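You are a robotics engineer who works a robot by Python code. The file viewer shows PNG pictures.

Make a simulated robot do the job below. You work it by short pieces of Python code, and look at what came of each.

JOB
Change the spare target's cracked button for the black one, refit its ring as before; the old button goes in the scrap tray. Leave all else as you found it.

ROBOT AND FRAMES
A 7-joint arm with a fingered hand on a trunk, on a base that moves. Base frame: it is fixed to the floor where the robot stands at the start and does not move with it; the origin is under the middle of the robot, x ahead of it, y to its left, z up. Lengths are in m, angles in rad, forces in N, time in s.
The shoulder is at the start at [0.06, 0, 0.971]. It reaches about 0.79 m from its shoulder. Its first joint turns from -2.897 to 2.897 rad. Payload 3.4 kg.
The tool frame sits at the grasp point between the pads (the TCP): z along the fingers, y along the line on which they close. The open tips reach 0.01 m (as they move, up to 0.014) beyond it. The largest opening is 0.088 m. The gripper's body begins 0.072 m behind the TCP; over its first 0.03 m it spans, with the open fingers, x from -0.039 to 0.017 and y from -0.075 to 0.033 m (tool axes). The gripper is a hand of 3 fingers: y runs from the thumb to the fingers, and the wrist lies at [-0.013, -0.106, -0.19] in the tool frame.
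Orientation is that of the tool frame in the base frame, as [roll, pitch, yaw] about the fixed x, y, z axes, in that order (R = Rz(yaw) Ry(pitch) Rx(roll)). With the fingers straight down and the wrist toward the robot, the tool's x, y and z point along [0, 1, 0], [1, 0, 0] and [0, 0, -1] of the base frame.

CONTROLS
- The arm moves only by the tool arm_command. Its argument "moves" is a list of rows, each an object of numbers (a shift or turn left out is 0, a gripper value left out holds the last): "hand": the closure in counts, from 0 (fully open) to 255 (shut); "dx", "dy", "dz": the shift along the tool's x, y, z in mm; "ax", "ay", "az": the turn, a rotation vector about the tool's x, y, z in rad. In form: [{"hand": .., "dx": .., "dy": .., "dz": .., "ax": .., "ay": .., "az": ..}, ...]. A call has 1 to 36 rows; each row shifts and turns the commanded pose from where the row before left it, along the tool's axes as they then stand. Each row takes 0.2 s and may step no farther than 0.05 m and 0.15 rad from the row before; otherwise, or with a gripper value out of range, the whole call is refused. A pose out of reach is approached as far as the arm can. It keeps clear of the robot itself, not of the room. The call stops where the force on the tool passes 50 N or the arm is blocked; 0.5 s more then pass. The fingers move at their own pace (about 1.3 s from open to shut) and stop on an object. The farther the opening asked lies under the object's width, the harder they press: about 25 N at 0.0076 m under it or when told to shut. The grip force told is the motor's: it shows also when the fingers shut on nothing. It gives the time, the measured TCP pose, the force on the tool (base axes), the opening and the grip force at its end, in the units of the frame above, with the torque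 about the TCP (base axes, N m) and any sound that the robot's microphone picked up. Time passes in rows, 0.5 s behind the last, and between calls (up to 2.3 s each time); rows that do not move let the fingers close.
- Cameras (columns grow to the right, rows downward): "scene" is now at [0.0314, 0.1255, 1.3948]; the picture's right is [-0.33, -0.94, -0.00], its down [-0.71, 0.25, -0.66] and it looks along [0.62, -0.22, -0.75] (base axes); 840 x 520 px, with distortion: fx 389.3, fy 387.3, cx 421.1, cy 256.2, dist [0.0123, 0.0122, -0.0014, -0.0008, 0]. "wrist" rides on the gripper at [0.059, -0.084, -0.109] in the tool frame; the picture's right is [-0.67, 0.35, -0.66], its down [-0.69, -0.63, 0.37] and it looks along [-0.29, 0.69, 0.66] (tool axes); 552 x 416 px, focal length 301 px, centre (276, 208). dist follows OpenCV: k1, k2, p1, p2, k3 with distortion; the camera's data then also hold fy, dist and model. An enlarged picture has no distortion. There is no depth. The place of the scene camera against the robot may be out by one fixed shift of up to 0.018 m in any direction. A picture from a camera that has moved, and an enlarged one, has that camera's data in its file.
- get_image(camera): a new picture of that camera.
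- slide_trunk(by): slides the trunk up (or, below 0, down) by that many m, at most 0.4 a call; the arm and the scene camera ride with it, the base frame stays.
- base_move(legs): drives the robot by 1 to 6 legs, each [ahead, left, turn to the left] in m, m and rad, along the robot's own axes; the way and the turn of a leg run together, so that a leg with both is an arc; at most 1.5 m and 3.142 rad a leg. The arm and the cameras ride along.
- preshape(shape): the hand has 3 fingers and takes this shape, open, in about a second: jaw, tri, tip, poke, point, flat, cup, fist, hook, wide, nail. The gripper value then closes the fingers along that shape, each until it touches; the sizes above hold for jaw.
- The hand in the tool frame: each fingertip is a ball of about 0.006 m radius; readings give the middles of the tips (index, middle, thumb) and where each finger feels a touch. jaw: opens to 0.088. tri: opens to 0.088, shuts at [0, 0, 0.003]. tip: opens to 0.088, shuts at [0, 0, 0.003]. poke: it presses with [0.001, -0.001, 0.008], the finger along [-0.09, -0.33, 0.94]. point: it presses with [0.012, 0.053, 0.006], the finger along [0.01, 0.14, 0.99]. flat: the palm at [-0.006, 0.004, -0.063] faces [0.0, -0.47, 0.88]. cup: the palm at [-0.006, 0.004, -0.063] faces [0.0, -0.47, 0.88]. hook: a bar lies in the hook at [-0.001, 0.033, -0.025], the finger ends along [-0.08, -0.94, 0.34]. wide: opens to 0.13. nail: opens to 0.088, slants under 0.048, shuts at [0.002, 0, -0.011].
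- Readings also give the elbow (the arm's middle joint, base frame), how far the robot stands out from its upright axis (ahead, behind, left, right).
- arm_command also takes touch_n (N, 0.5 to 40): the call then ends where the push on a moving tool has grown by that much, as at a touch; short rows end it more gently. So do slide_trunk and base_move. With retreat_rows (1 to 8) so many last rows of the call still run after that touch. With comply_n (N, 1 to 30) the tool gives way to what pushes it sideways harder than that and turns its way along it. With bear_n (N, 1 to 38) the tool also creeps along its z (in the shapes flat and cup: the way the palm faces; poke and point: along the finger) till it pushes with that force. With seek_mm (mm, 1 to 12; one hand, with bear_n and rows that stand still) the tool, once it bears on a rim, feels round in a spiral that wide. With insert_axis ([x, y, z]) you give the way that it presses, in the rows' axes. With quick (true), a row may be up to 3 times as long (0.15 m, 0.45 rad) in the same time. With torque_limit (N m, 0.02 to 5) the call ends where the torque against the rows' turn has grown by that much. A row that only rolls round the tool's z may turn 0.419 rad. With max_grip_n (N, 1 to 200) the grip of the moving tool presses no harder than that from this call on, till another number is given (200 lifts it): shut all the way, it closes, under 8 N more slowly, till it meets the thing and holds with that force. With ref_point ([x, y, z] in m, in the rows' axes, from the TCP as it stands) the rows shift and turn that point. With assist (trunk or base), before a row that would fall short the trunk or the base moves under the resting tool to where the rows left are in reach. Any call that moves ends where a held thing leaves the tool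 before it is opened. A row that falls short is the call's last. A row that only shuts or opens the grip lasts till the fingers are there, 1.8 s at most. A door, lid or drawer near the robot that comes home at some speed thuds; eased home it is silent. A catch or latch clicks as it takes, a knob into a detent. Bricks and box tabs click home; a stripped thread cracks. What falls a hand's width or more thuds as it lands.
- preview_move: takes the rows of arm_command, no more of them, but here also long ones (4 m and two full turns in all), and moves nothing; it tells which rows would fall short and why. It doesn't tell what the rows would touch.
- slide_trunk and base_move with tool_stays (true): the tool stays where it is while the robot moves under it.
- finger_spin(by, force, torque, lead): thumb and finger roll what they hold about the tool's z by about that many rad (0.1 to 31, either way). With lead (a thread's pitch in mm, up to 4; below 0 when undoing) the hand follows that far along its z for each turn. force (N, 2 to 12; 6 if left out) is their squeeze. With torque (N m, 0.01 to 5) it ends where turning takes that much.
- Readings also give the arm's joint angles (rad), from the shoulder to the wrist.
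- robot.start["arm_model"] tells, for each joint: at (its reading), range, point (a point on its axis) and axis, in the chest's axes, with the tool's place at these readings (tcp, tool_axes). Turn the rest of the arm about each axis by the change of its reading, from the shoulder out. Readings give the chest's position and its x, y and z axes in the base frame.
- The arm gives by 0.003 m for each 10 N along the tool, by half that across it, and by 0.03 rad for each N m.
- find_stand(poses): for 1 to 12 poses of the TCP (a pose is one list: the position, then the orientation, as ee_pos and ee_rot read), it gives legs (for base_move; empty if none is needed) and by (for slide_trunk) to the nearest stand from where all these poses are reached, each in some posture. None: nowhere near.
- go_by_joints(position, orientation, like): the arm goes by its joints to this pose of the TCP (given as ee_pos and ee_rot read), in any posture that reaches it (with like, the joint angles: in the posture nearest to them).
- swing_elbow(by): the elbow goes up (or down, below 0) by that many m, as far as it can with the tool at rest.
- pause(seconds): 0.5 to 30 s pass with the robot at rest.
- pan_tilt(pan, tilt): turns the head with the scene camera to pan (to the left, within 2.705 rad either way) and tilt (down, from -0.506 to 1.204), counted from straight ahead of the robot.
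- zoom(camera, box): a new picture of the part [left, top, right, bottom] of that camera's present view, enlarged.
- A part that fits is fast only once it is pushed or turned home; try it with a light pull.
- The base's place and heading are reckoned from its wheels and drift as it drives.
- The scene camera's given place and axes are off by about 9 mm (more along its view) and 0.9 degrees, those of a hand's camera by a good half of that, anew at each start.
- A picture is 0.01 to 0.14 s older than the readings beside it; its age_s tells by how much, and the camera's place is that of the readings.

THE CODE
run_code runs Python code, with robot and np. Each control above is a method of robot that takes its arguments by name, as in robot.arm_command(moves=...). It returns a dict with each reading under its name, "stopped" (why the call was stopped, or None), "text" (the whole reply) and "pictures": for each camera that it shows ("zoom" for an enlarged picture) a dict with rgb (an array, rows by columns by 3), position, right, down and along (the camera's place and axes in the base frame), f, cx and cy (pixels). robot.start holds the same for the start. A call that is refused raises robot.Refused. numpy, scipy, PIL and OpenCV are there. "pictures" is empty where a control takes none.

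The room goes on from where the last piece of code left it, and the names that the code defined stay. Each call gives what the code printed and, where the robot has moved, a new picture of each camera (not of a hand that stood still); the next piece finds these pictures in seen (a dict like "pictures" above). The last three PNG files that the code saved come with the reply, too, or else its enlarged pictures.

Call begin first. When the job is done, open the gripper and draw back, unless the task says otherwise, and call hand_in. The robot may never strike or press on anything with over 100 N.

Request:
begin()

```text
The code runs in /workdir/runs/start0.
clock: 0.0
ee_pos: [0.2126, -0.3133, 1.0282]
ee_rot: [3.14, 0.0, 1.571]
force: [0.0, -0.1, 0.6]
torque: [0.01, 0.02, 0.02]
grip_width: 0.0876
finger_force: 0.0
shape: jaw
fingertips: [[0.005, 0.0491, 0.002], [-0.0088, 0.0502, 0.0023], [-0.0008, -0.0501, 0.0008]]
joint angles: [1.225, -0.065, -0.192, 1.787, 0.642, 1.356, -1.539]
elbow: [0.0591, -0.0204, 1.2334]
trunk travel left (down, up): [-0.444, 0.146]
robot x, y, heading: [-0.0021, -0.0009, -0.003]
stands out: [0.276, 0.245, 0.239, 0.363]
chest position: [-0.0006, -0.0004, 0.9704]
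chest axes: [[1.0, 0.0, 0.0008], [0.0, 1.0, -0.0001], [-0.0008, 0.0001, 1.0]]
head pan, tilt: [-0.339, 0.855]
at 0 s; pictures: scene, wrist
```

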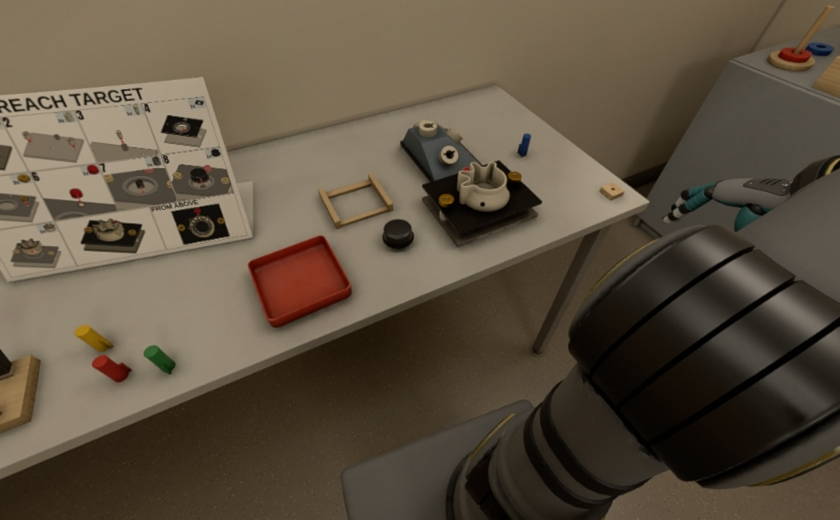

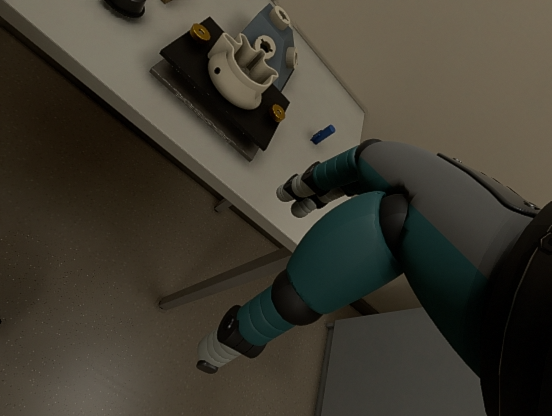

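```python
print(robot.start.keys())
print({k:v for k,v in robot.start.items() if k not in ('pictures','text')})
from PIL import Image
def save(p,name):
    Image.fromarray(p['rgb']).save(name)
r=robot.zoom(camera='scene',box=[0,70,260,290]); save(r['pictures']['zoom'],'a.png')
r=robot.zoom(camera='scene',box=[400,110,560,250]); save(r['pictures']['zoom'],'b.png')
print({k:v for k,v in r['pictures']['zoom'].items() if k!='rgb'}, r['pictures']['zoom']['rgb'].shape)
```

```text
dict_keys(['stopped', 'text', 'clock', 'ee_pos', 'ee_rot', 'force', 'torque', 'grip_width', 'finger_force', 'shape', 'fingertips', 'joint angles', 'elbow', 'trunk travel left (down, up)', 'robot x, y, heading', 'stands out', 'chest position', 'chest axes', 'head pan, tilt', 'pictures', 'arm_model'])
{'stopped': None, 'clock': 0.0, 'ee_pos': [0.2126, -0.3133, 1.0282], 'ee_rot': [3.14, 0.0, 1.571], 'force': [0.0, -0.1, 0.6], 'torque': [0.01, 0.02, 0.02], 'grip_width': 0.0876, 'finger_force': 0.0, 'shape': 'jaw', 'fingertips': [[0.005, 0.0491, 0.002], [-0.0088, 0.0502, 0.0023], [-0.0008, -0.0501, 0.0008]], 'joint angles': [1.225, -0.065, -0.192, 1.787, 0.642, 1.356, -1.539], 'elbow': [0.0591, -0.0204, 1.2334], 'trunk travel left (down, up)': [-0.444, 0.146], 'robot x, y, heading': [-0.0021, -0.0009, -0.003], 'stands out': [0.276, 0.245, 0.239, 0.363], 'chest position': [-0.0006, -0.0004, 0.9704], 'chest axes': [[1.0, 0.0, 0.0008], [0.0, 1.0, -0.0001], [-0.0008, 0.0001, 1.0]], 'head pan, tilt': [-0.339, 0.855], 'arm_model': {'at': [1.22505, -0.06493, -0.19216, 1.78687, 0.64176, 1.35577, -1.53868], 'range': [[-2.86234, 2.86234], [-1.46608, 2.05949], [-2.56563, 2.56563], [0.03491, 2.56563], [-2.86234, 2.86234], [-2.00713, 2.00713], [-3.00197, 3.00197]], 'point': [[0.0607, -0.0001, -0.1532], [0.0608, -0.0001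, 0.0003], [0.0591, 0.0047, 0.0783], [0.0605, -0.018, 0.2623], [0.0761, -0.1203, 0.2811], [0.1085, -0.3265, 0.249], [0.1506, -0.3265, 0.193]], 'axis': [[-0.0008, 0.0001, -1.0], [0.9408, 0.3389, -0.0007], [-0.0212, 0.0609, 0.9979], [0.9881, 0.1533, 0.0116], [0.1533, -0.9764, -0.1519], [0.7987, 0.0319, 0.6009], [0.6012, 0.0002, -0.7991]], 'slides': [False, False, False, False, False, False, False], 'tcp': [0.2143, -0.3138, 0.0591], 'tool_axes': [[0.0, 1.0, 0.0002], [1.0, 0.0, -0.0008], [-0.0008, 0.0002, -1.0]]}}
{'position': array([0.0314, 0.1255, 1.3948]), 'right': array([-3.324e-01, -9.431e-01, -2.000e-04]), 'down': array([-0.7109,  0.2507, -0.6571]), 'along': array([ 0.6198, -0.2183, -0.7538]), 'f': 1441.3, 'cx': 202.0, 'cy': 542.1, 'age_s': 0.029} (519, 840, 3)
at 0 s; pictures: a.png, b.png
```

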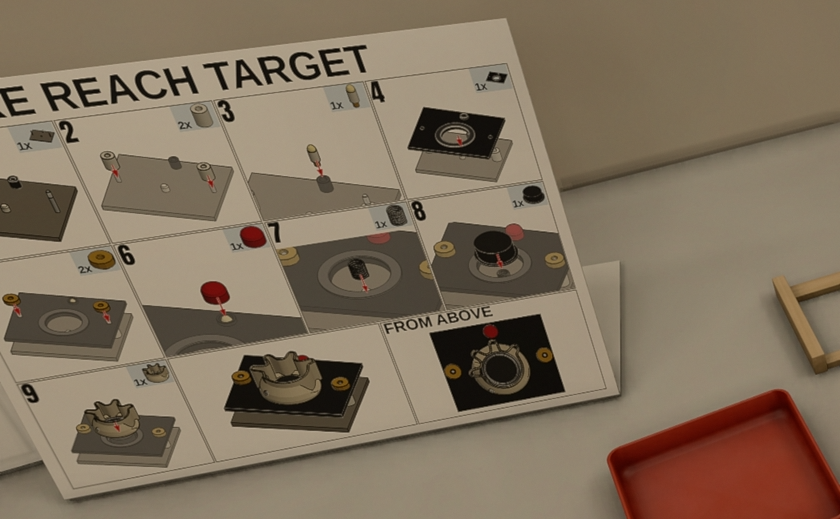

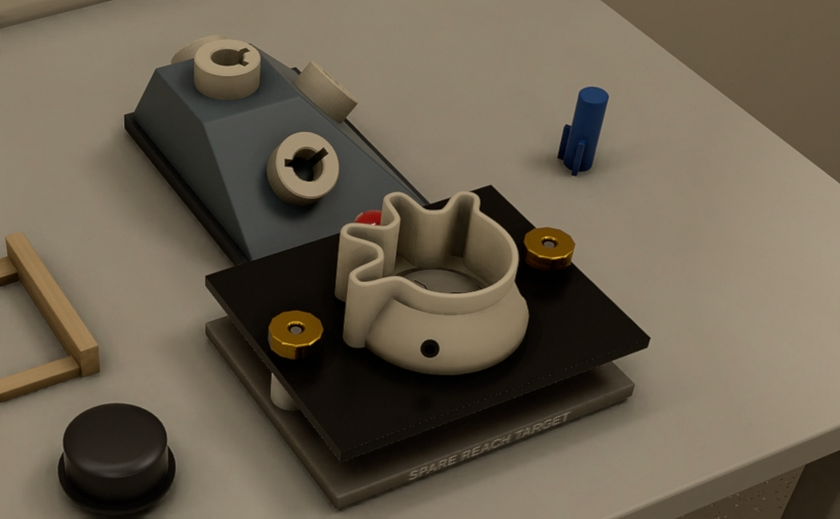

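```python
r=robot.pan_tilt(pan=0.45,tilt=0.75)
print(r['text'])
r=robot.get_image(camera='scene'); save(r['pictures']['scene'],'a.png')
```

```text
clock: 1.5
ee_pos: [0.2127, -0.3135, 1.028]
ee_rot: [3.139, 0.0, 1.571]
force: [-0.8, -0.6, -1.4]
torque: [0.01, 0.02, -0.03]
grip_width: 0.0876
finger_force: 0.2
shape: jaw
fingertips: [[0.005, 0.0491, 0.002], [-0.0088, 0.0502, 0.0023], [-0.0008, -0.0501, 0.0008]]
joint angles: [1.225, -0.065, -0.192, 1.787, 0.642, 1.356, -1.539]
elbow: [0.0614, -0.016, 1.2332]
trunk travel left (down, up): [-0.444, 0.146]
robot x, y, heading: [-0.0021, -0.0009, -0.003]
stands out: [0.277, 0.245, 0.267, 0.363]
chest position: [-0.0006, -0.0004, 0.9704]
chest axes: [[1.0, 0.0, 0.0008], [0.0, 1.0, -0.0001], [-0.0008, 0.0001, 1.0]]
head pan, tilt: [0.449, 0.75]
at 2 s; pictures: scene, wrist, a.png
```

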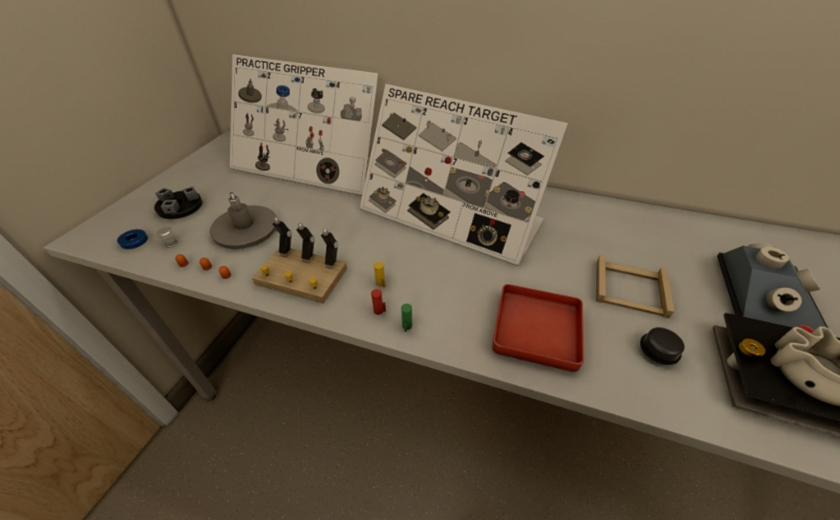

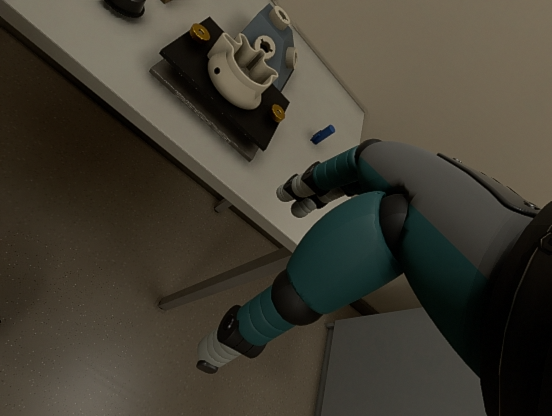

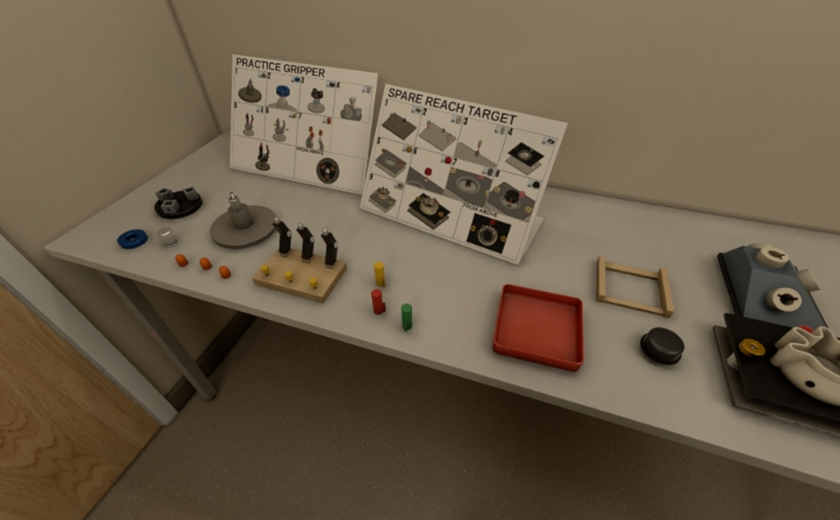

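```python
r=robot.zoom(camera='scene',box=[355,80,575,270]); save(r['pictures']['zoom'],'a.png')
r=robot.zoom(camera='scene',box=[440,160,545,225]); save(r['pictures']['zoom'],'b.png')
r=robot.zoom(camera='scene',box=[365,175,520,260]); save(r['pictures']['zoom'],'c.png')
```

```text
at 2 s; pictures: a.png, b.png, c.png
```

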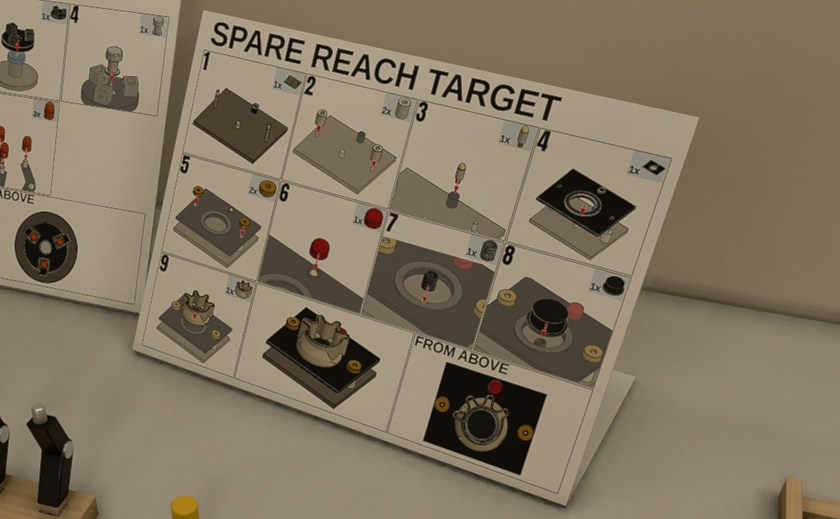

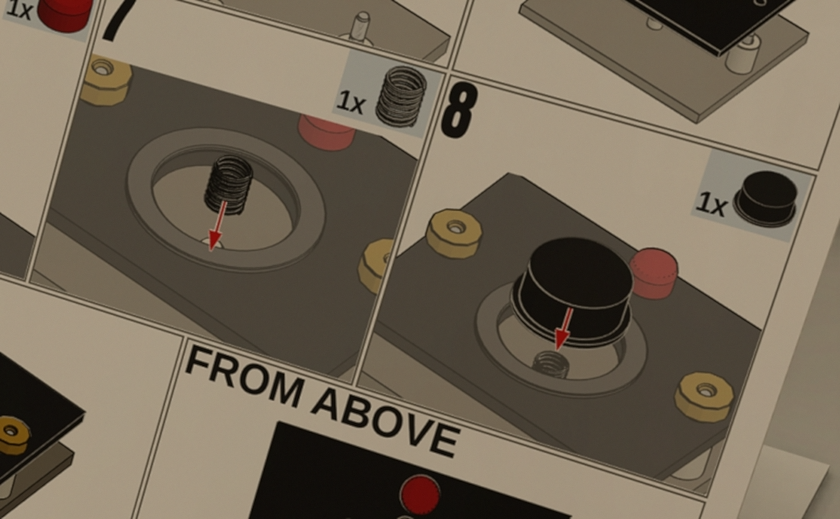

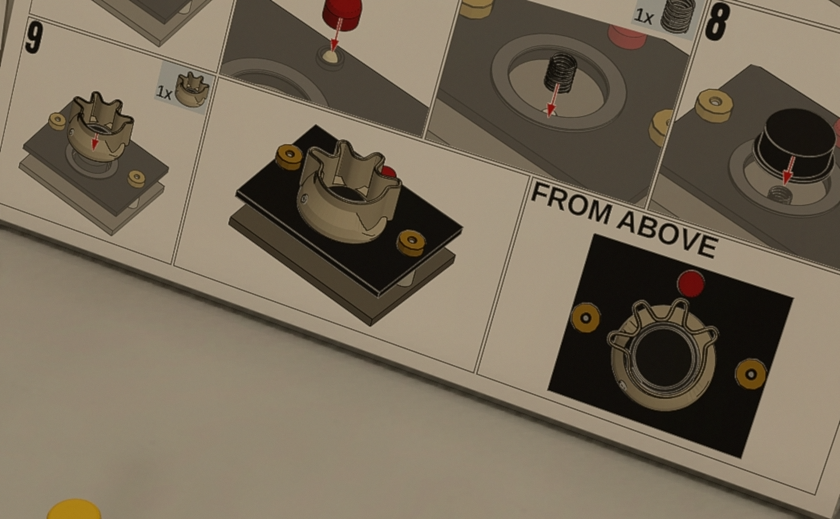

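```python
r=robot.zoom(camera='scene',box=[365,175,455,235]); save(r['pictures']['zoom'],'c.png')
r=robot.pan_tilt(pan=-0.45,tilt=0.85)
r=robot.get_image(camera='scene'); S0=r['pictures']['scene']; save(S0,'s0.png')
print({k:v for k,v in S0.items() if k!='rgb'})
W0=robot.get_image(camera='wrist')['pictures']['wrist']
print({k:v for k,v in W0.items() if k!='rgb'})
r=robot.zoom(camera='wrist',box=[150,10,310,170]); save(r['pictures']['zoom'],'a.png'); WZ0=r['pictures']['zoom']
```

```text
{'position': array([0.0277, 0.1154, 1.3954]), 'right': array([-4.331e-01, -9.013e-01, -3.000e-04]), 'down': array([-0.6757,  0.3249, -0.6617]), 'along': array([ 0.5965, -0.2864, -0.7497]), 'f': 389.3, 'cx': 421.1, 'cy': 256.2, 'fy': 387.3, 'dist': array([ 0.0123,  0.0122, -0.0014, -0.0008,  0.    ]), 'model': 'radial', 'age_s': 0.034}
{'position': array([ 0.1302, -0.2558,  1.1389]), 'right': array([ 0.3479, -0.6704,  0.6554]), 'down': array([-0.6277, -0.6858, -0.3683]), 'along': array([ 0.6964, -0.2833, -0.6594]), 'f': 301.3, 'cx': 276.0, 'cy': 208.0, 'age_s': 0.041}
at 3 s; pictures: scene, wrist, c.png, s0.png, a.png
```

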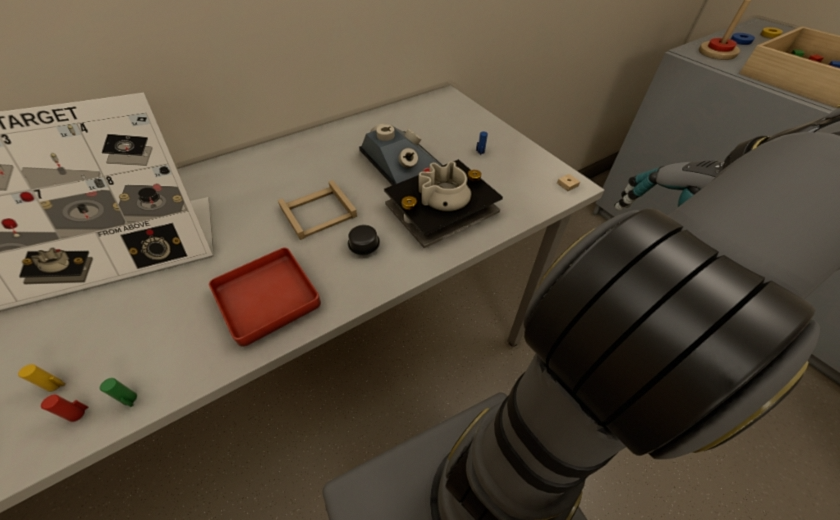

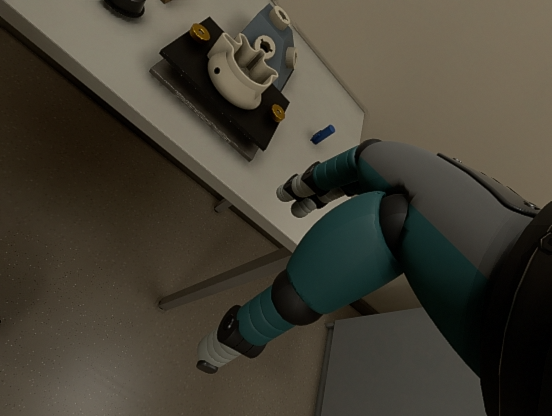

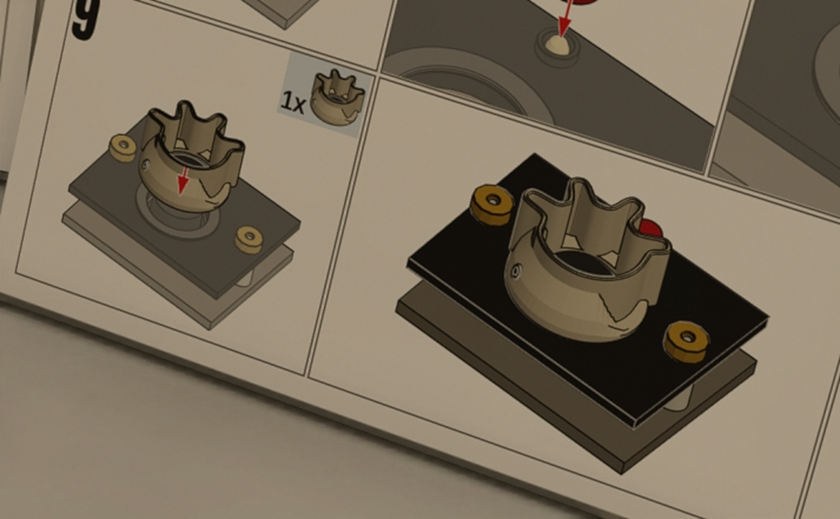

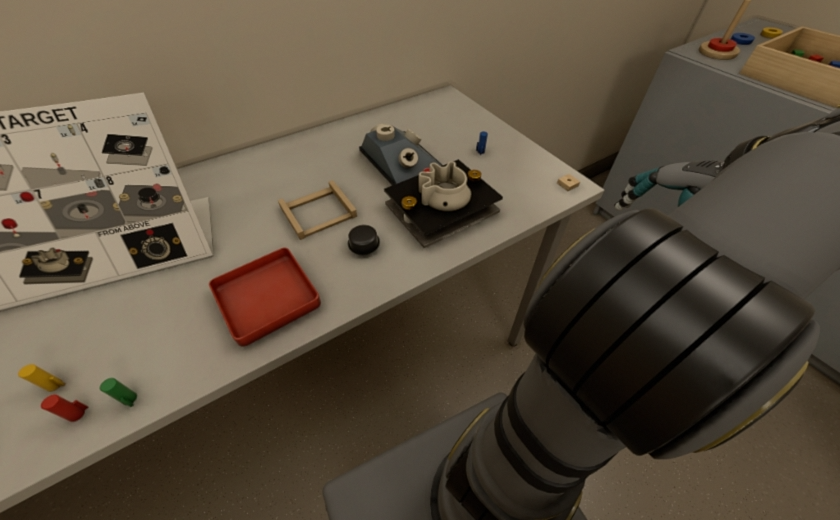

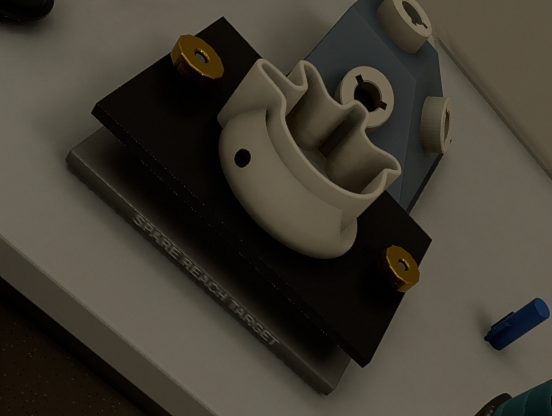

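```python
import cv2
from scipy.spatial.transform import Rotation as Rot
np.set_printoptions(precision=4,suppress=True)
def ray(p,u,v):
    if 'dist' in p and p.get('dist') is not None:
        K=np.array([[p['f'],0,p['cx']],[0,p.get('fy',p['f']),p['cy']],[0,0,1]])
        x,y=cv2.undistortPoints(np.array([[[u,v]]],float),K,np.array(p['dist']))[0,0]
    else:
        x=(u-p['cx'])/p['f']; y=(v-p['cy'])/p.get('fy',p['f'])
    d=x*np.array(p['right'])+y*np.array(p['down'])+np.array(p['along'])
    return np.array(p['position'],float), d/np.linalg.norm(d)
def atz(p,u,v,z):
    o,d=ray(p,u,v); return o+d*(z-o[2])/d[2]
def tri(*obs):
    A=np.zeros((3,3));b=np.zeros(3);R=[]
    for p,u,v in obs:
        o,d=ray(p,u,v);M=np.eye(3)-np.outer(d,d);A+=M;b+=M@o;R.append((o,M))
    x=np.linalg.solve(A,b)
    return x,[round(float(np.linalg.norm(M@(x-o))),4) for o,M in R]
def proj(p,X):
    X=np.atleast_2d(X)-np.array(p['position'])
    c=np.stack([X@p['right'],X@p['down'],X@p['along']],1)
    if 'dist' in p and p.get('dist') is not None:
        K=np.array([[p['f'],0,p['cx']],[0,p.get('fy',p['f']),p['cy']],[0,0,1]])
        return cv2.projectPoints(c,np.zeros(3),np.zeros(3),K,np.array(p['dist']))[0][:,0]
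    return np.stack([p['cx']+p['f']*c[:,0]/c[:,2],p['cy']+p.get('fy',p['f'])*c[:,1]/c[:,2]],1)
r=robot.zoom(camera='scene',box=[375,150,515,250]); SZ0=r['pictures']['zoom']; save(SZ0,'a.png')
r=robot.zoom(camera='scene',box=[410,155,480,215]); SZ0b=r['pictures']['zoom']; save(SZ0b,'b.png')
r=robot.zoom(camera='scene',box=[330,210,400,270]); SZ0c=r['pictures']['zoom']; save(SZ0c,'c.png')
```

```text
at 3 s; pictures: a.png, b.png, c.png
```

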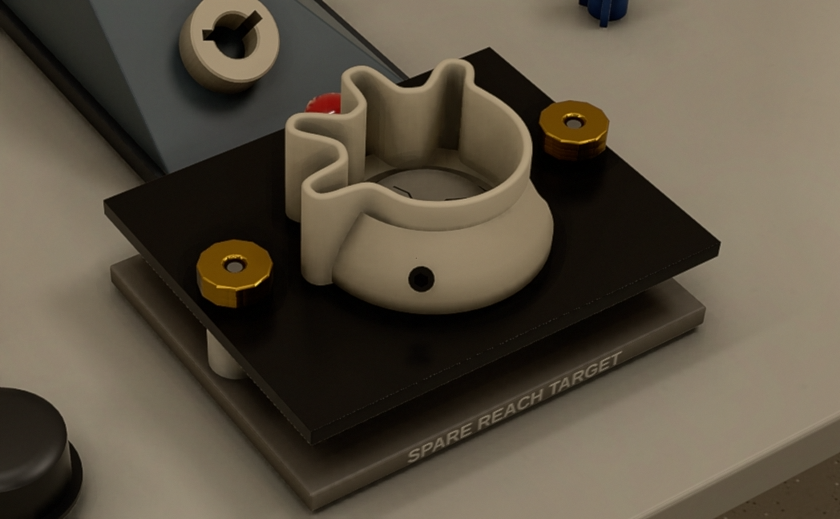

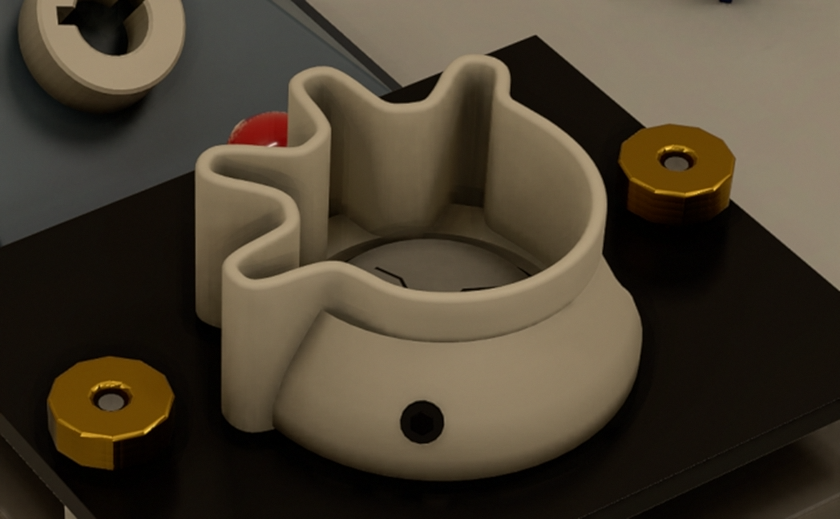

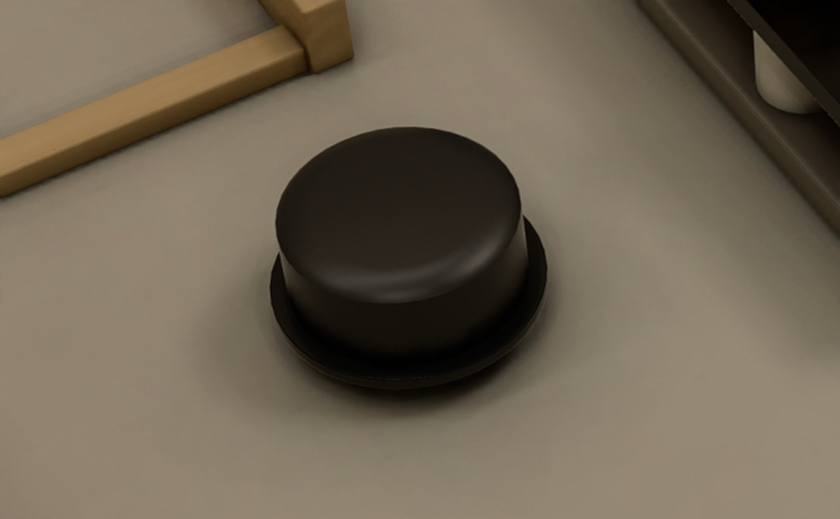

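```python
print(WZ0['rgb'].shape)
pts={'nutL':((234,266),(202,55)),'nutR':((574,123),(403,265)),'FL':((104,201),(222,17)),'NL':((311,432),(92,109)),'NR':((720,242),(367,366)),'FR':((489,47),(432,239)),'dot':((421,278),(242,157)),'baseNL':((313,497),(67,157)),'baseNR':((704,307),(330,392))}
for k,(a,b) in pts.items():
    print(k,*tri((SZ0,*a),(WZ0,*b)))
```

```text
(416, 552, 3)
nutL [ 0.5887 -0.1261  0.864 ] [0.0077, 0.0077]
nutR [ 0.6136 -0.297   0.8605] [0.0087, 0.0087]
FL [ 0.6681 -0.101   0.8468] [0.0087, 0.0087]
NL [ 0.5048 -0.1206  0.846 ] [0.0099, 0.0099]
NR [ 0.5341 -0.323   0.8427] [0.0104, 0.0104]
FR [ 0.6983 -0.3035  0.8443] [0.0089, 0.0089]
dot [ 0.5443 -0.1864  0.8684] [0.0087, 0.0087]
baseNL [ 0.5039 -0.1217  0.8101] [0.01, 0.01]
baseNR [ 0.5321 -0.3208  0.8082] [0.011, 0.011]
at 3 s; pictures: none, as the robot has not moved
```

```python
for k,uv in {'tableNR':(603,192),'tableFR':(452,85),'tableN':(300,345),'tableN2':(0,502),'trayA':(210,283),'trayB':(288,249),'trayC':(320,297),'trayD':(241,343),'btn':(364,243),'frame':(318,210)}.items():
    print(k,atz(S0,*uv,0.80))
r=robot.pan_tilt(pan=-1.4,tilt=1.0)
save(robot.get_image(camera='scene')['pictures']['scene'],'a.png')
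r=robot.pan_tilt(pan=0,tilt=1.2)
save(robot.get_image(camera='scene')['pictures']['scene'],'b.png')
r=robot.pan_tilt(pan=-0.45,tilt=0.85)
```

```text
tableNR [ 0.498  -0.5906  0.8   ]
tableFR [ 1.1436 -0.5347  0.8   ]
tableN [0.4084 0.1601 0.8   ]
tableN2 [0.3544 0.5519 0.8   ]
trayA [0.614  0.2816 0.8   ]
trayB [0.6386 0.1275 0.8   ]
trayC [0.4911 0.102  0.8   ]
trayD [0.4555 0.2489 0.8   ]
btn [ 0.5869 -0.02    0.8   ]
frame [0.73   0.0383 0.8   ]
at 8 s; pictures: scene, wrist, a.png, b.png
```

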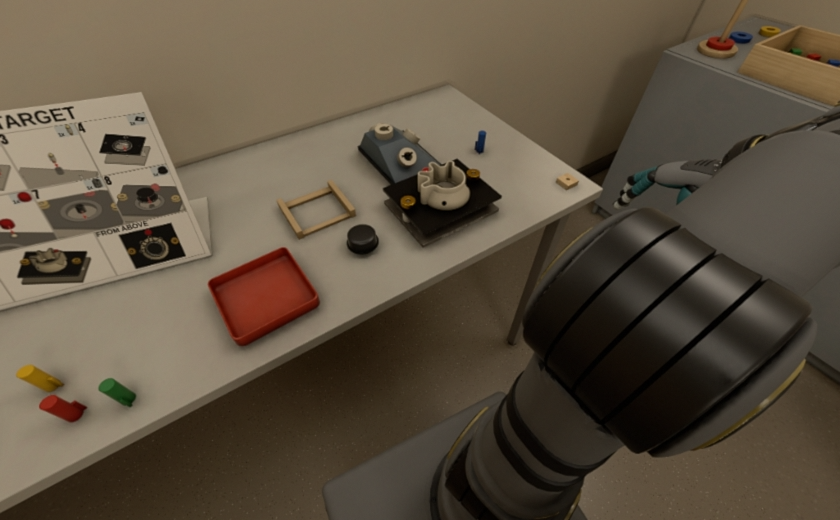

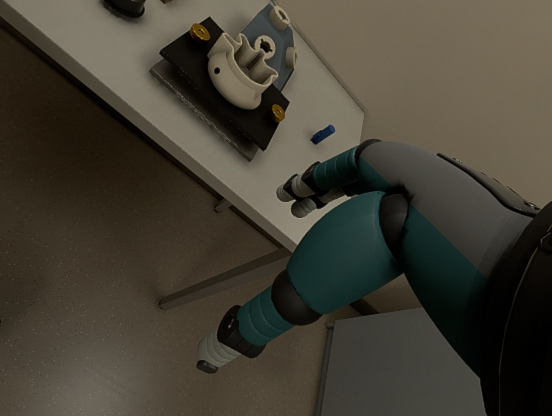

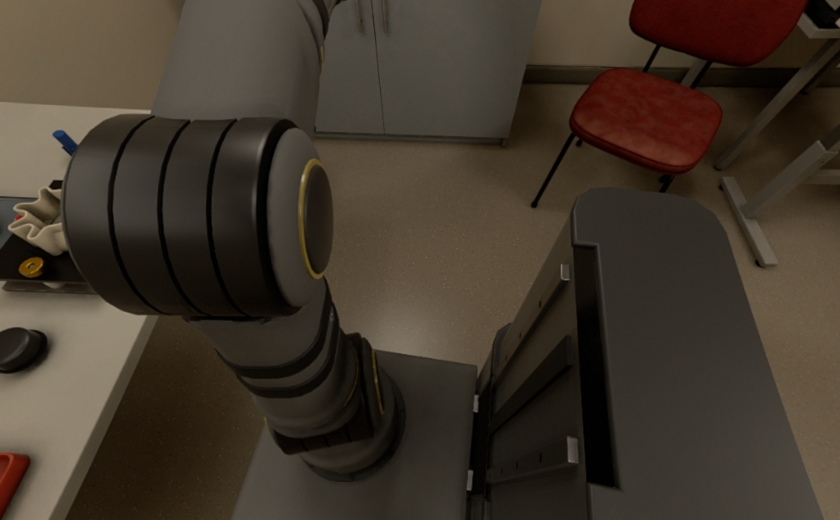

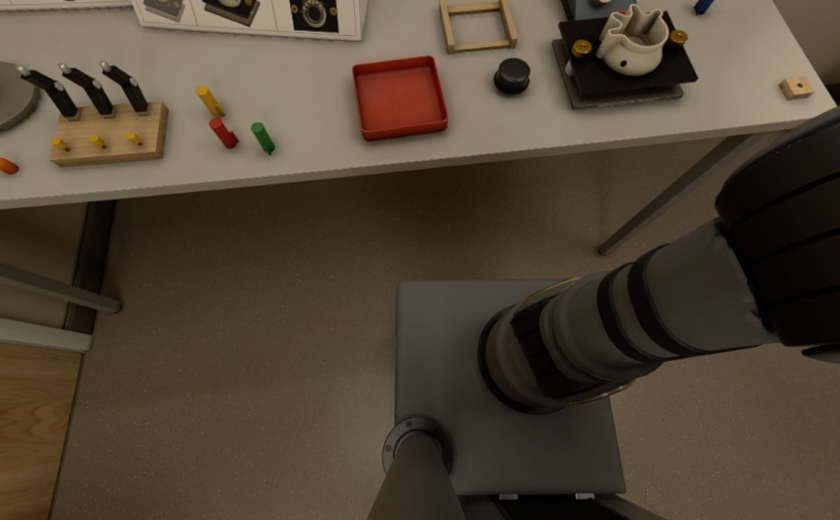

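```python
def show(r,keys=('stopped','clock','ee_pos','ee_rot','force','torque','grip_width','finger_force')):
    print({k:r.get(k) for k in keys})
r=robot.slide_trunk(by=0.06); show(r)
r=robot.base_move(legs=[[0.0,-0.27,0.0],[0.10,0,0]]); print(r['text'])
r=robot.pan_tilt(pan=0.0,tilt=0.9)
```

```text
{'stopped': None, 'clock': 9.3, 'ee_pos': [0.2125, -0.3128, 1.089], 'ee_rot': [3.139, 0.0, 1.571], 'force': [-0.5, 0.5, -0.1], 'torque': [0.0, -0.03, 0.0], 'grip_width': 0.0877, 'finger_force': 0.0}
clock: 12.1
ee_pos: [0.3088, -0.5894, 1.0888]
ee_rot: [3.139, 0.001, 1.565]
force: [0.2, -0.5, 0.0]
torque: [0.01, -0.02, -0.01]
grip_width: 0.0877
finger_force: 0.0
shape: jaw
fingertips: [[0.005, 0.0491, 0.002], [-0.0088, 0.0502, 0.0023], [-0.0008, -0.0501, 0.0008]]
joint angles: [1.232, -0.065, -0.187, 1.785, 0.642, 1.356, -1.539]
elbow: [0.1595, -0.292, 1.2941]
trunk travel left (down, up): [-0.503, 0.087]
robot x, y, heading: [0.0987, -0.2754, -0.005]
stands out: [0.275, 0.257, 0.256, 0.363]
chest position: [0.0961, -0.2734, 1.0295]
chest axes: [[1.0, -0.0046, 0.0017], [0.0046, 1.0, -0.0001], [-0.0017, 0.0001, 1.0]]
head pan, tilt: [-0.452, 0.85]
at 13 s; pictures: scene, wrist
```

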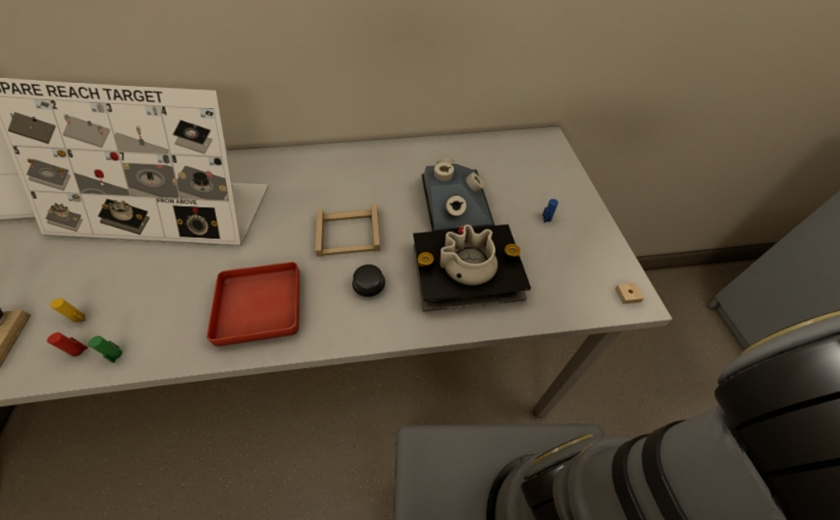

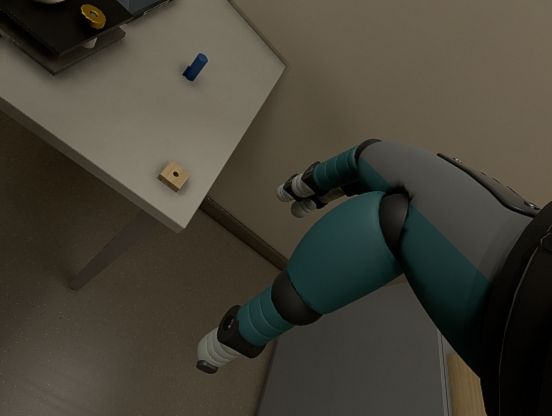

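```python
S1=robot.get_image(camera='scene')['pictures']['scene']
print({k:v for k,v in S1.items() if k!='rgb'})
SZ1=robot.zoom(camera='scene',box=[400,215,540,315])['pictures']['zoom']; save(SZ1,'a.png')
SZ1b=robot.zoom(camera='scene',box=[420,218,520,290])['pictures']['zoom']; save(SZ1b,'b.png')
SZ1c=robot.zoom(camera='scene',box=[160,195,235,245])['pictures']['zoom']; save(SZ1c,'c.png')
```

```text
{'position': array([ 0.1326, -0.1157,  1.4501]), 'right': array([-0.0057, -1.    ,  0.0001]), 'down': array([-0.7832,  0.0044, -0.6218]), 'along': array([ 0.6217, -0.0037, -0.7832]), 'f': 389.3, 'cx': 421.1, 'cy': 256.2, 'fy': 387.3, 'dist': array([ 0.0123,  0.0122, -0.0014, -0.0008,  0.    ]), 'model': 'radial', 'age_s': 0.034}
at 13 s; pictures: a.png, b.png, c.png
```

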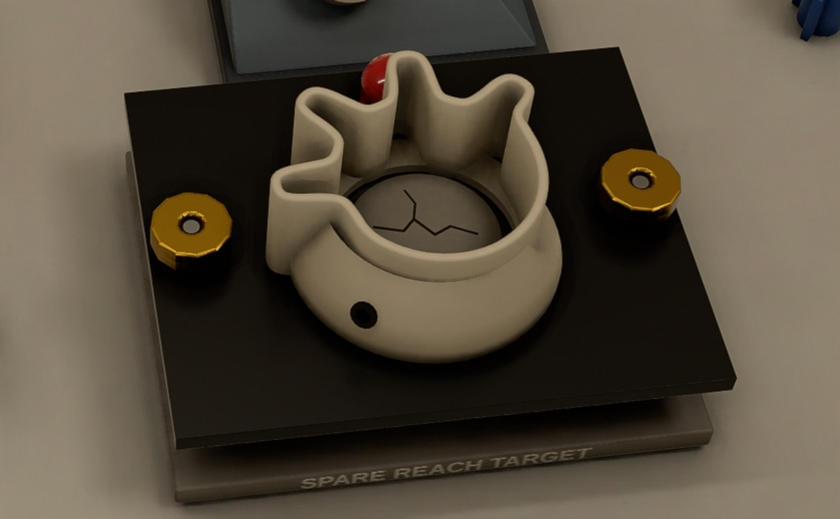

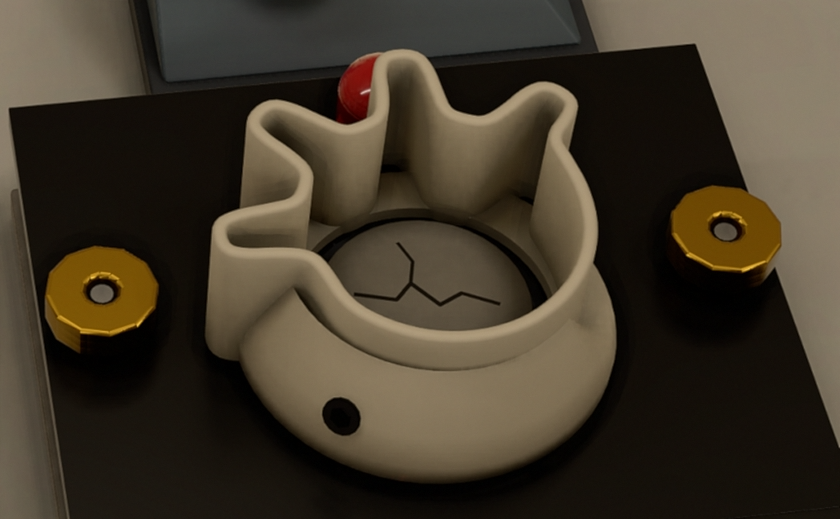

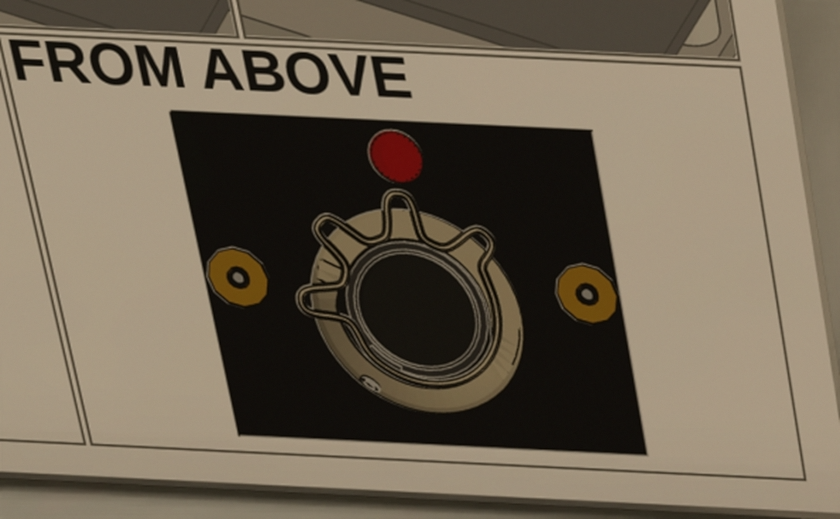

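```python
def Rof(r): return Rot.from_euler('xyz',r['ee_rot']).as_matrix()
def state():
    return robot.pause(seconds=0.5)
def Rdown(yaw):
    # tool y points along heading yaw (deg), z down
    a=np.radians(yaw); y=np.array([np.cos(a),np.sin(a),0]); z=np.array([0,0,-1.]); return np.stack([np.cross(y,z),y,z],1)
def mkrows(p0,R0,p1,R1,step=0.03,astep=0.1,hand=None):
    p0=np.array(p0,float);p1=np.array(p1,float)
    rv=Rot.from_matrix(R0.T@R1).as_rotvec()
    n=max(1,int(np.ceil(np.linalg.norm(p1-p0)/step)),int(np.ceil(np.linalg.norm(rv)/astep)))
    rows=[];R=R0.copy()
    for i in range(n):
        d=R.T@(p1-p0)/n*1000; a=rv/n
        row=dict(dx=float(d[0]),dy=float(d[1]),dz=float(d[2]),ax=float(a[0]),ay=float(a[1]),az=float(a[2]))
        if hand is not None: row['hand']=hand
        rows.append(row); R=R@Rot.from_rotvec(a).as_matrix()
    return rows
cur=state()
def cmd(rows,**kw):
    global cur
    r=robot.arm_command(moves=rows,**kw); cur=r; return r
def goto(p,R=None,step=0.03,astep=0.1,hand=None,verbose=True,**kw):
    global cur
    R0=Rof(cur); R=R0 if R is None else R
    rows=mkrows(cur['ee_pos'],R0,p,R,step,astep,hand)
    for i in range(0,len(rows),36):
        r=cmd(rows[i:i+36],**kw)
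        if r['stopped']: break
    if verbose:
        print('->',r['stopped'],'pos',r['ee_pos'],'err',np.round((np.array(r['ee_pos'])-p)*1000,1),'rot',np.round(np.degrees(Rot.from_matrix(Rof(r)@R.T).as_rotvec()),2),'F',r['force'],'w',r['grip_width'],r['finger_force'])
    return r
def preview(p,R):
    rows=mkrows(cur['ee_pos'],Rof(cur),p,R,0.05,0.15)
    return robot.preview_move(moves=rows)['text']
# hand-eye from given data
W=robot.get_image(camera='wrist')['pictures']['wrist']
Rc=Rof(cur).T@np.stack([W['right'],W['down'],W['along']],1); tc=Rof(cur).T@(W['position']-np.array(cur['ee_pos']))
print(Rc,tc)
for k,uv in {'nutL':(191,226),'nutR':(641,181),'FL':(125,93),'NL':(176,439),'NR':(736,378),'FR':(618,47)}.items():
    print(k,tri((SZ1,*uv),(SZ0,*pts[k][0])))
print(preview([0.50,-0.25,1.05],Rdown(30)))
```

```text
[[-0.6714 -0.6851 -0.2827]
 [ 0.3494 -0.629   0.6944]
 [-0.6536  0.3674  0.6617]] [ 0.0582 -0.084  -0.1111]
nutL (array([ 0.5846, -0.1262,  0.8758]), [0.0016, 0.0016])
nutR (array([ 0.6029, -0.2919,  0.8784]), [0.0019, 0.0019])
FL (array([ 0.6631, -0.1016,  0.8601]), [0.0013, 0.0013])
NL (array([ 0.5035, -0.1203,  0.86  ]), [0.0013, 0.0013])
NR (array([ 0.5254, -0.3162,  0.8637]), [0.0017, 0.0017])
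FR (array([ 0.6841, -0.2978,  0.8638]), [0.002, 0.002])
every row is in reach
fingertips at the last pose, as now bent (base frame): [[0.539, -0.222, 1.049], [0.547, -0.234, 1.048], [0.456, -0.276, 1.05]]
at 14 s; pictures: scene, wrist
```

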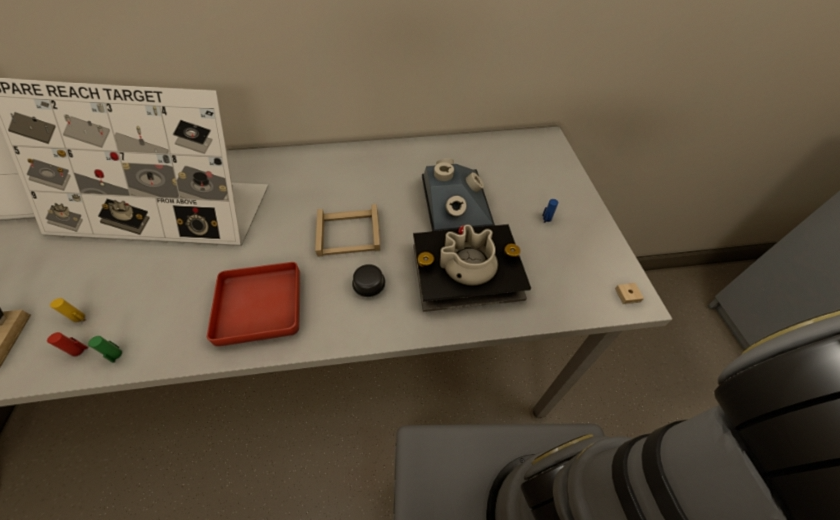

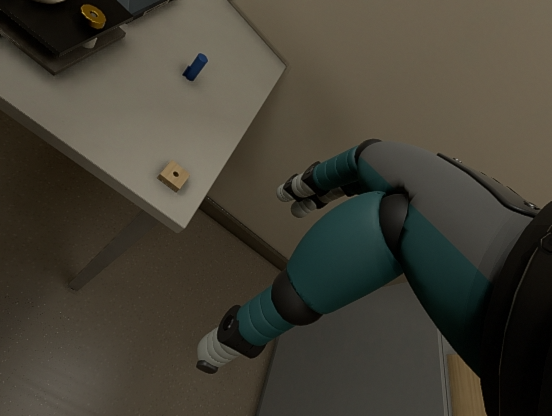

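```python
VIEWS=[]
def wview(X=None,half=70,name=None,tag=''):
    w=robot.get_image(camera='wrist')
    W=w['pictures']['wrist']; out={'W':W,'pos':np.array(cur['ee_pos']),'R':Rof(cur),'tag':tag}
    if X is not None:
        u,v=proj(W,X)[0]
        hw=half*552/416
        u=np.clip(u,hw,552-hw); v=np.clip(v,half,416-half)
        Z=robot.zoom(camera='wrist',box=[int(u-hw),int(v-half),int(u+hw),int(v+half)])['pictures']['zoom']; out['Z']=Z
        if name: saveb(Z,name)
    VIEWS.append(out); return out
def saveb(p,name,scale=1.5,gamma=0.7):
    im=(255*(p['rgb']/255.)**gamma).astype(np.uint8)
    if scale!=1: im=cv2.resize(im,None,fx=scale,fy=scale,interpolation=cv2.INTER_CUBIC)
    Image.fromarray(im).save(name)
C=np.array([0.594,-0.209,0.88])
r=goto([0.50,-0.25,1.05],Rdown(30))
print(r['text'])
v=wview(C,90,'a.png')
```

```text
-> None pos [0.5007, -0.2545, 1.0495] err [ 0.7 -4.5 -0.5] rot [-0.12  0.1  -0.02] F [-0.8, -0.3, 0.3] w 0.0877 0.0
clock: 17.7
ee_pos: [0.5007, -0.2545, 1.0495]
ee_rot: [-3.139, 0.001, 2.094]
force: [-0.8, -0.3, 0.3]
torque: [0.0, 0.02, -0.01]
grip_width: 0.0877
finger_force: 0.0
shape: jaw
fingertips: [[0.005, 0.0491, 0.002], [-0.0088, 0.0502, 0.0023], [-0.0008, -0.0501, 0.0008]]
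joint angles: [0.81, -0.372, 0.525, 2.149, 0.789, 0.974, -1.147]
elbow: [0.1236, -0.2138, 1.2841]
joints allow a turn about the tool's z of: [0.349, -2.269]
trunk travel left (down, up): [-0.503, 0.087]
robot x, y, heading: [0.0987, -0.2753, -0.005]
stands out: [0.465, 0.257, 0.255, 0.255]
chest position: [0.0967, -0.273, 1.0295]
chest axes: [[1.0, -0.0045, 0.0006], [0.0046, 1.0, -0.0006], [-0.0006, 0.0006, 1.0]]
head pan, tilt: [-0.002, 0.901]
at 18 s; pictures: scene, wrist, a.png
```

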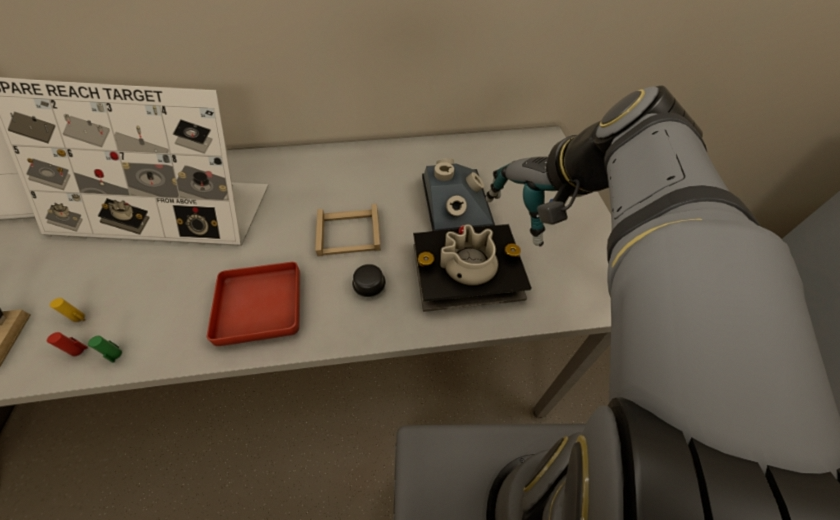

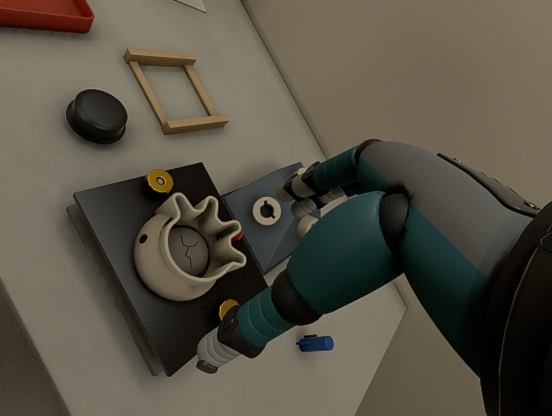

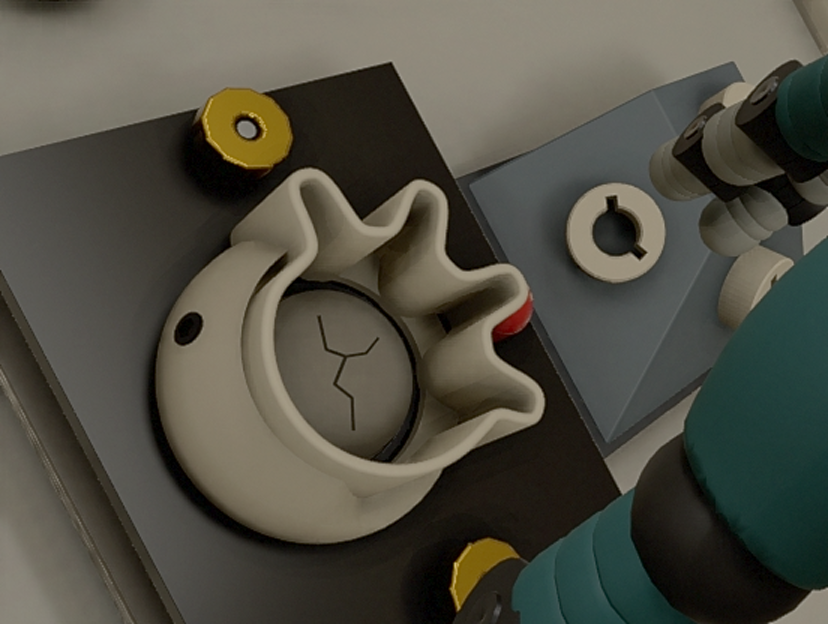

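```python
def campose(P,X,yaw,uv=(170,170)):
    P=np.array(P,float);X=np.array(X,float)
    R0=Rdown(yaw); dc=np.array([(uv[0]-276)/301.3,(uv[1]-208)/301.3,1]); dc/=np.linalg.norm(dc)
    d0=R0@Rc@dc; d1=(X-P)/np.linalg.norm(X-P)
    ax=np.cross(d0,d1); ang=np.arctan2(np.linalg.norm(ax),d0@d1)
    R=Rot.from_rotvec(ax/np.linalg.norm(ax)*ang).as_matrix()@R0
    return P-R@tc,R,np.degrees(ang)
for P,yaw,uv in [([0.594,-0.209,1.15],30,(130,230)),([0.594,-0.209,1.15],60,(130,230)),([0.594,-0.209,1.15],90,(130,230)),([0.52,-0.33,1.10],90,(150,180))]:
    p,R,a=campose(P,C,yaw,uv); print(p,a,preview(p,R))
```

```text
[ 0.6468 -0.2447  1.0132] 25.490566969378726 every row is in reach
fingertips at the last pose, as now bent (base frame): [[0.681, -0.214, 0.992], [0.688, -0.226, 0.99], [0.607, -0.264, 1.035]]
[ 0.6576 -0.2135  1.0132] 25.490566969378726 every row is in reach
fingertips at the last pose, as now bent (base frame): [[0.674, -0.169, 0.992], [0.686, -0.176, 0.99], [0.634, -0.249, 1.035]]
[ 0.6513 -0.1811  1.0132] 25.490566969378726 every row is in reach
fingertips at the last pose, as now bent (base frame): [[0.645, -0.134, 0.992], [0.659, -0.133, 0.991], [0.65, -0.223, 1.035]]
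[ 0.6217 -0.2703  1.0058] 20.321175795353433 every row is in reach
fingertips at the last pose, as now bent (base frame): [[0.626, -0.218, 1.001], [0.64, -0.219, 1.004], [0.611, -0.315, 1.009]]
at 18 s; pictures: scene, wrist
```

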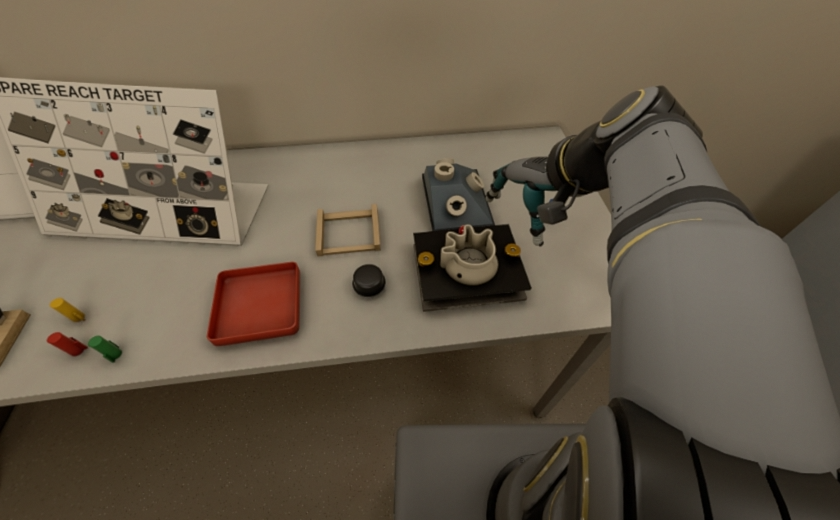

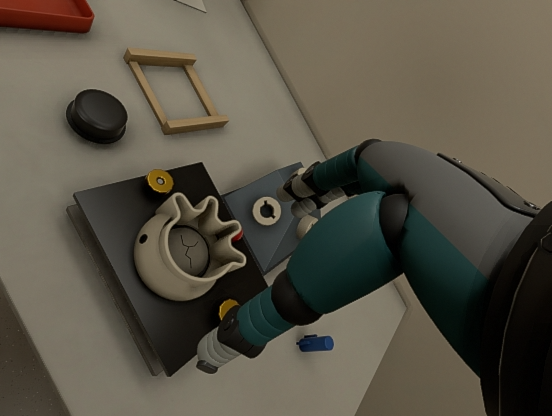

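```python
p,R,a=campose([0.594,-0.209,1.15],C,45,(135,215))
goto(p,R); goto(p,R)
v=wview(C,125,'a.png','top')
Z=robot.zoom(camera='wrist',box=[35,140,235,290])['pictures']['zoom']; v['Z2']=Z; saveb(Z,'b.png')
print(cur['text'])
```

```text
-> None pos [0.651, -0.2332, 1.0155] err [-1.4  2.4  2.1] rot [ 0.45 -0.03  0.02] F [0.1, 0.2, 0.2] w 0.0876 0.1
-> None pos [0.6527, -0.2356, 1.0145] err [ 0.3 -0.   1.1] rot [ 0.   -0.08 -0.1 ] F [-0.3, -0.4, 0.3] w 0.0876 0.0
clock: 20.7
ee_pos: [0.6527, -0.2356, 1.0145]
ee_rot: [-2.656, 0.015, 2.358]
force: [-0.3, -0.4, 0.3]
torque: [0.01, 0.0, -0.02]
grip_width: 0.0876
finger_force: 0.0
shape: jaw
fingertips: [[0.005, 0.0491, 0.002], [-0.0088, 0.0502, 0.0023], [-0.0008, -0.0501, 0.0008]]
joint angles: [0.283, 0.733, 0.67, 0.972, -0.36, 1.41, -0.545]
elbow: [0.3497, -0.3093, 1.2082]
joints allow a turn about the tool's z of: [2.094, -0.349]
trunk travel left (down, up): [-0.503, 0.087]
robot x, y, heading: [0.0987, -0.2753, -0.005]
stands out: [0.617, 0.257, 0.255, 0.255]
chest position: [0.1, -0.2733, 1.0298]
chest axes: [[1.0, -0.0046, -0.0001], [0.0046, 1.0, -0.0005], [0.0001, 0.0005, 1.0]]
head pan, tilt: [-0.002, 0.901]
at 21 s; pictures: scene, wrist, a.png, b.png
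```

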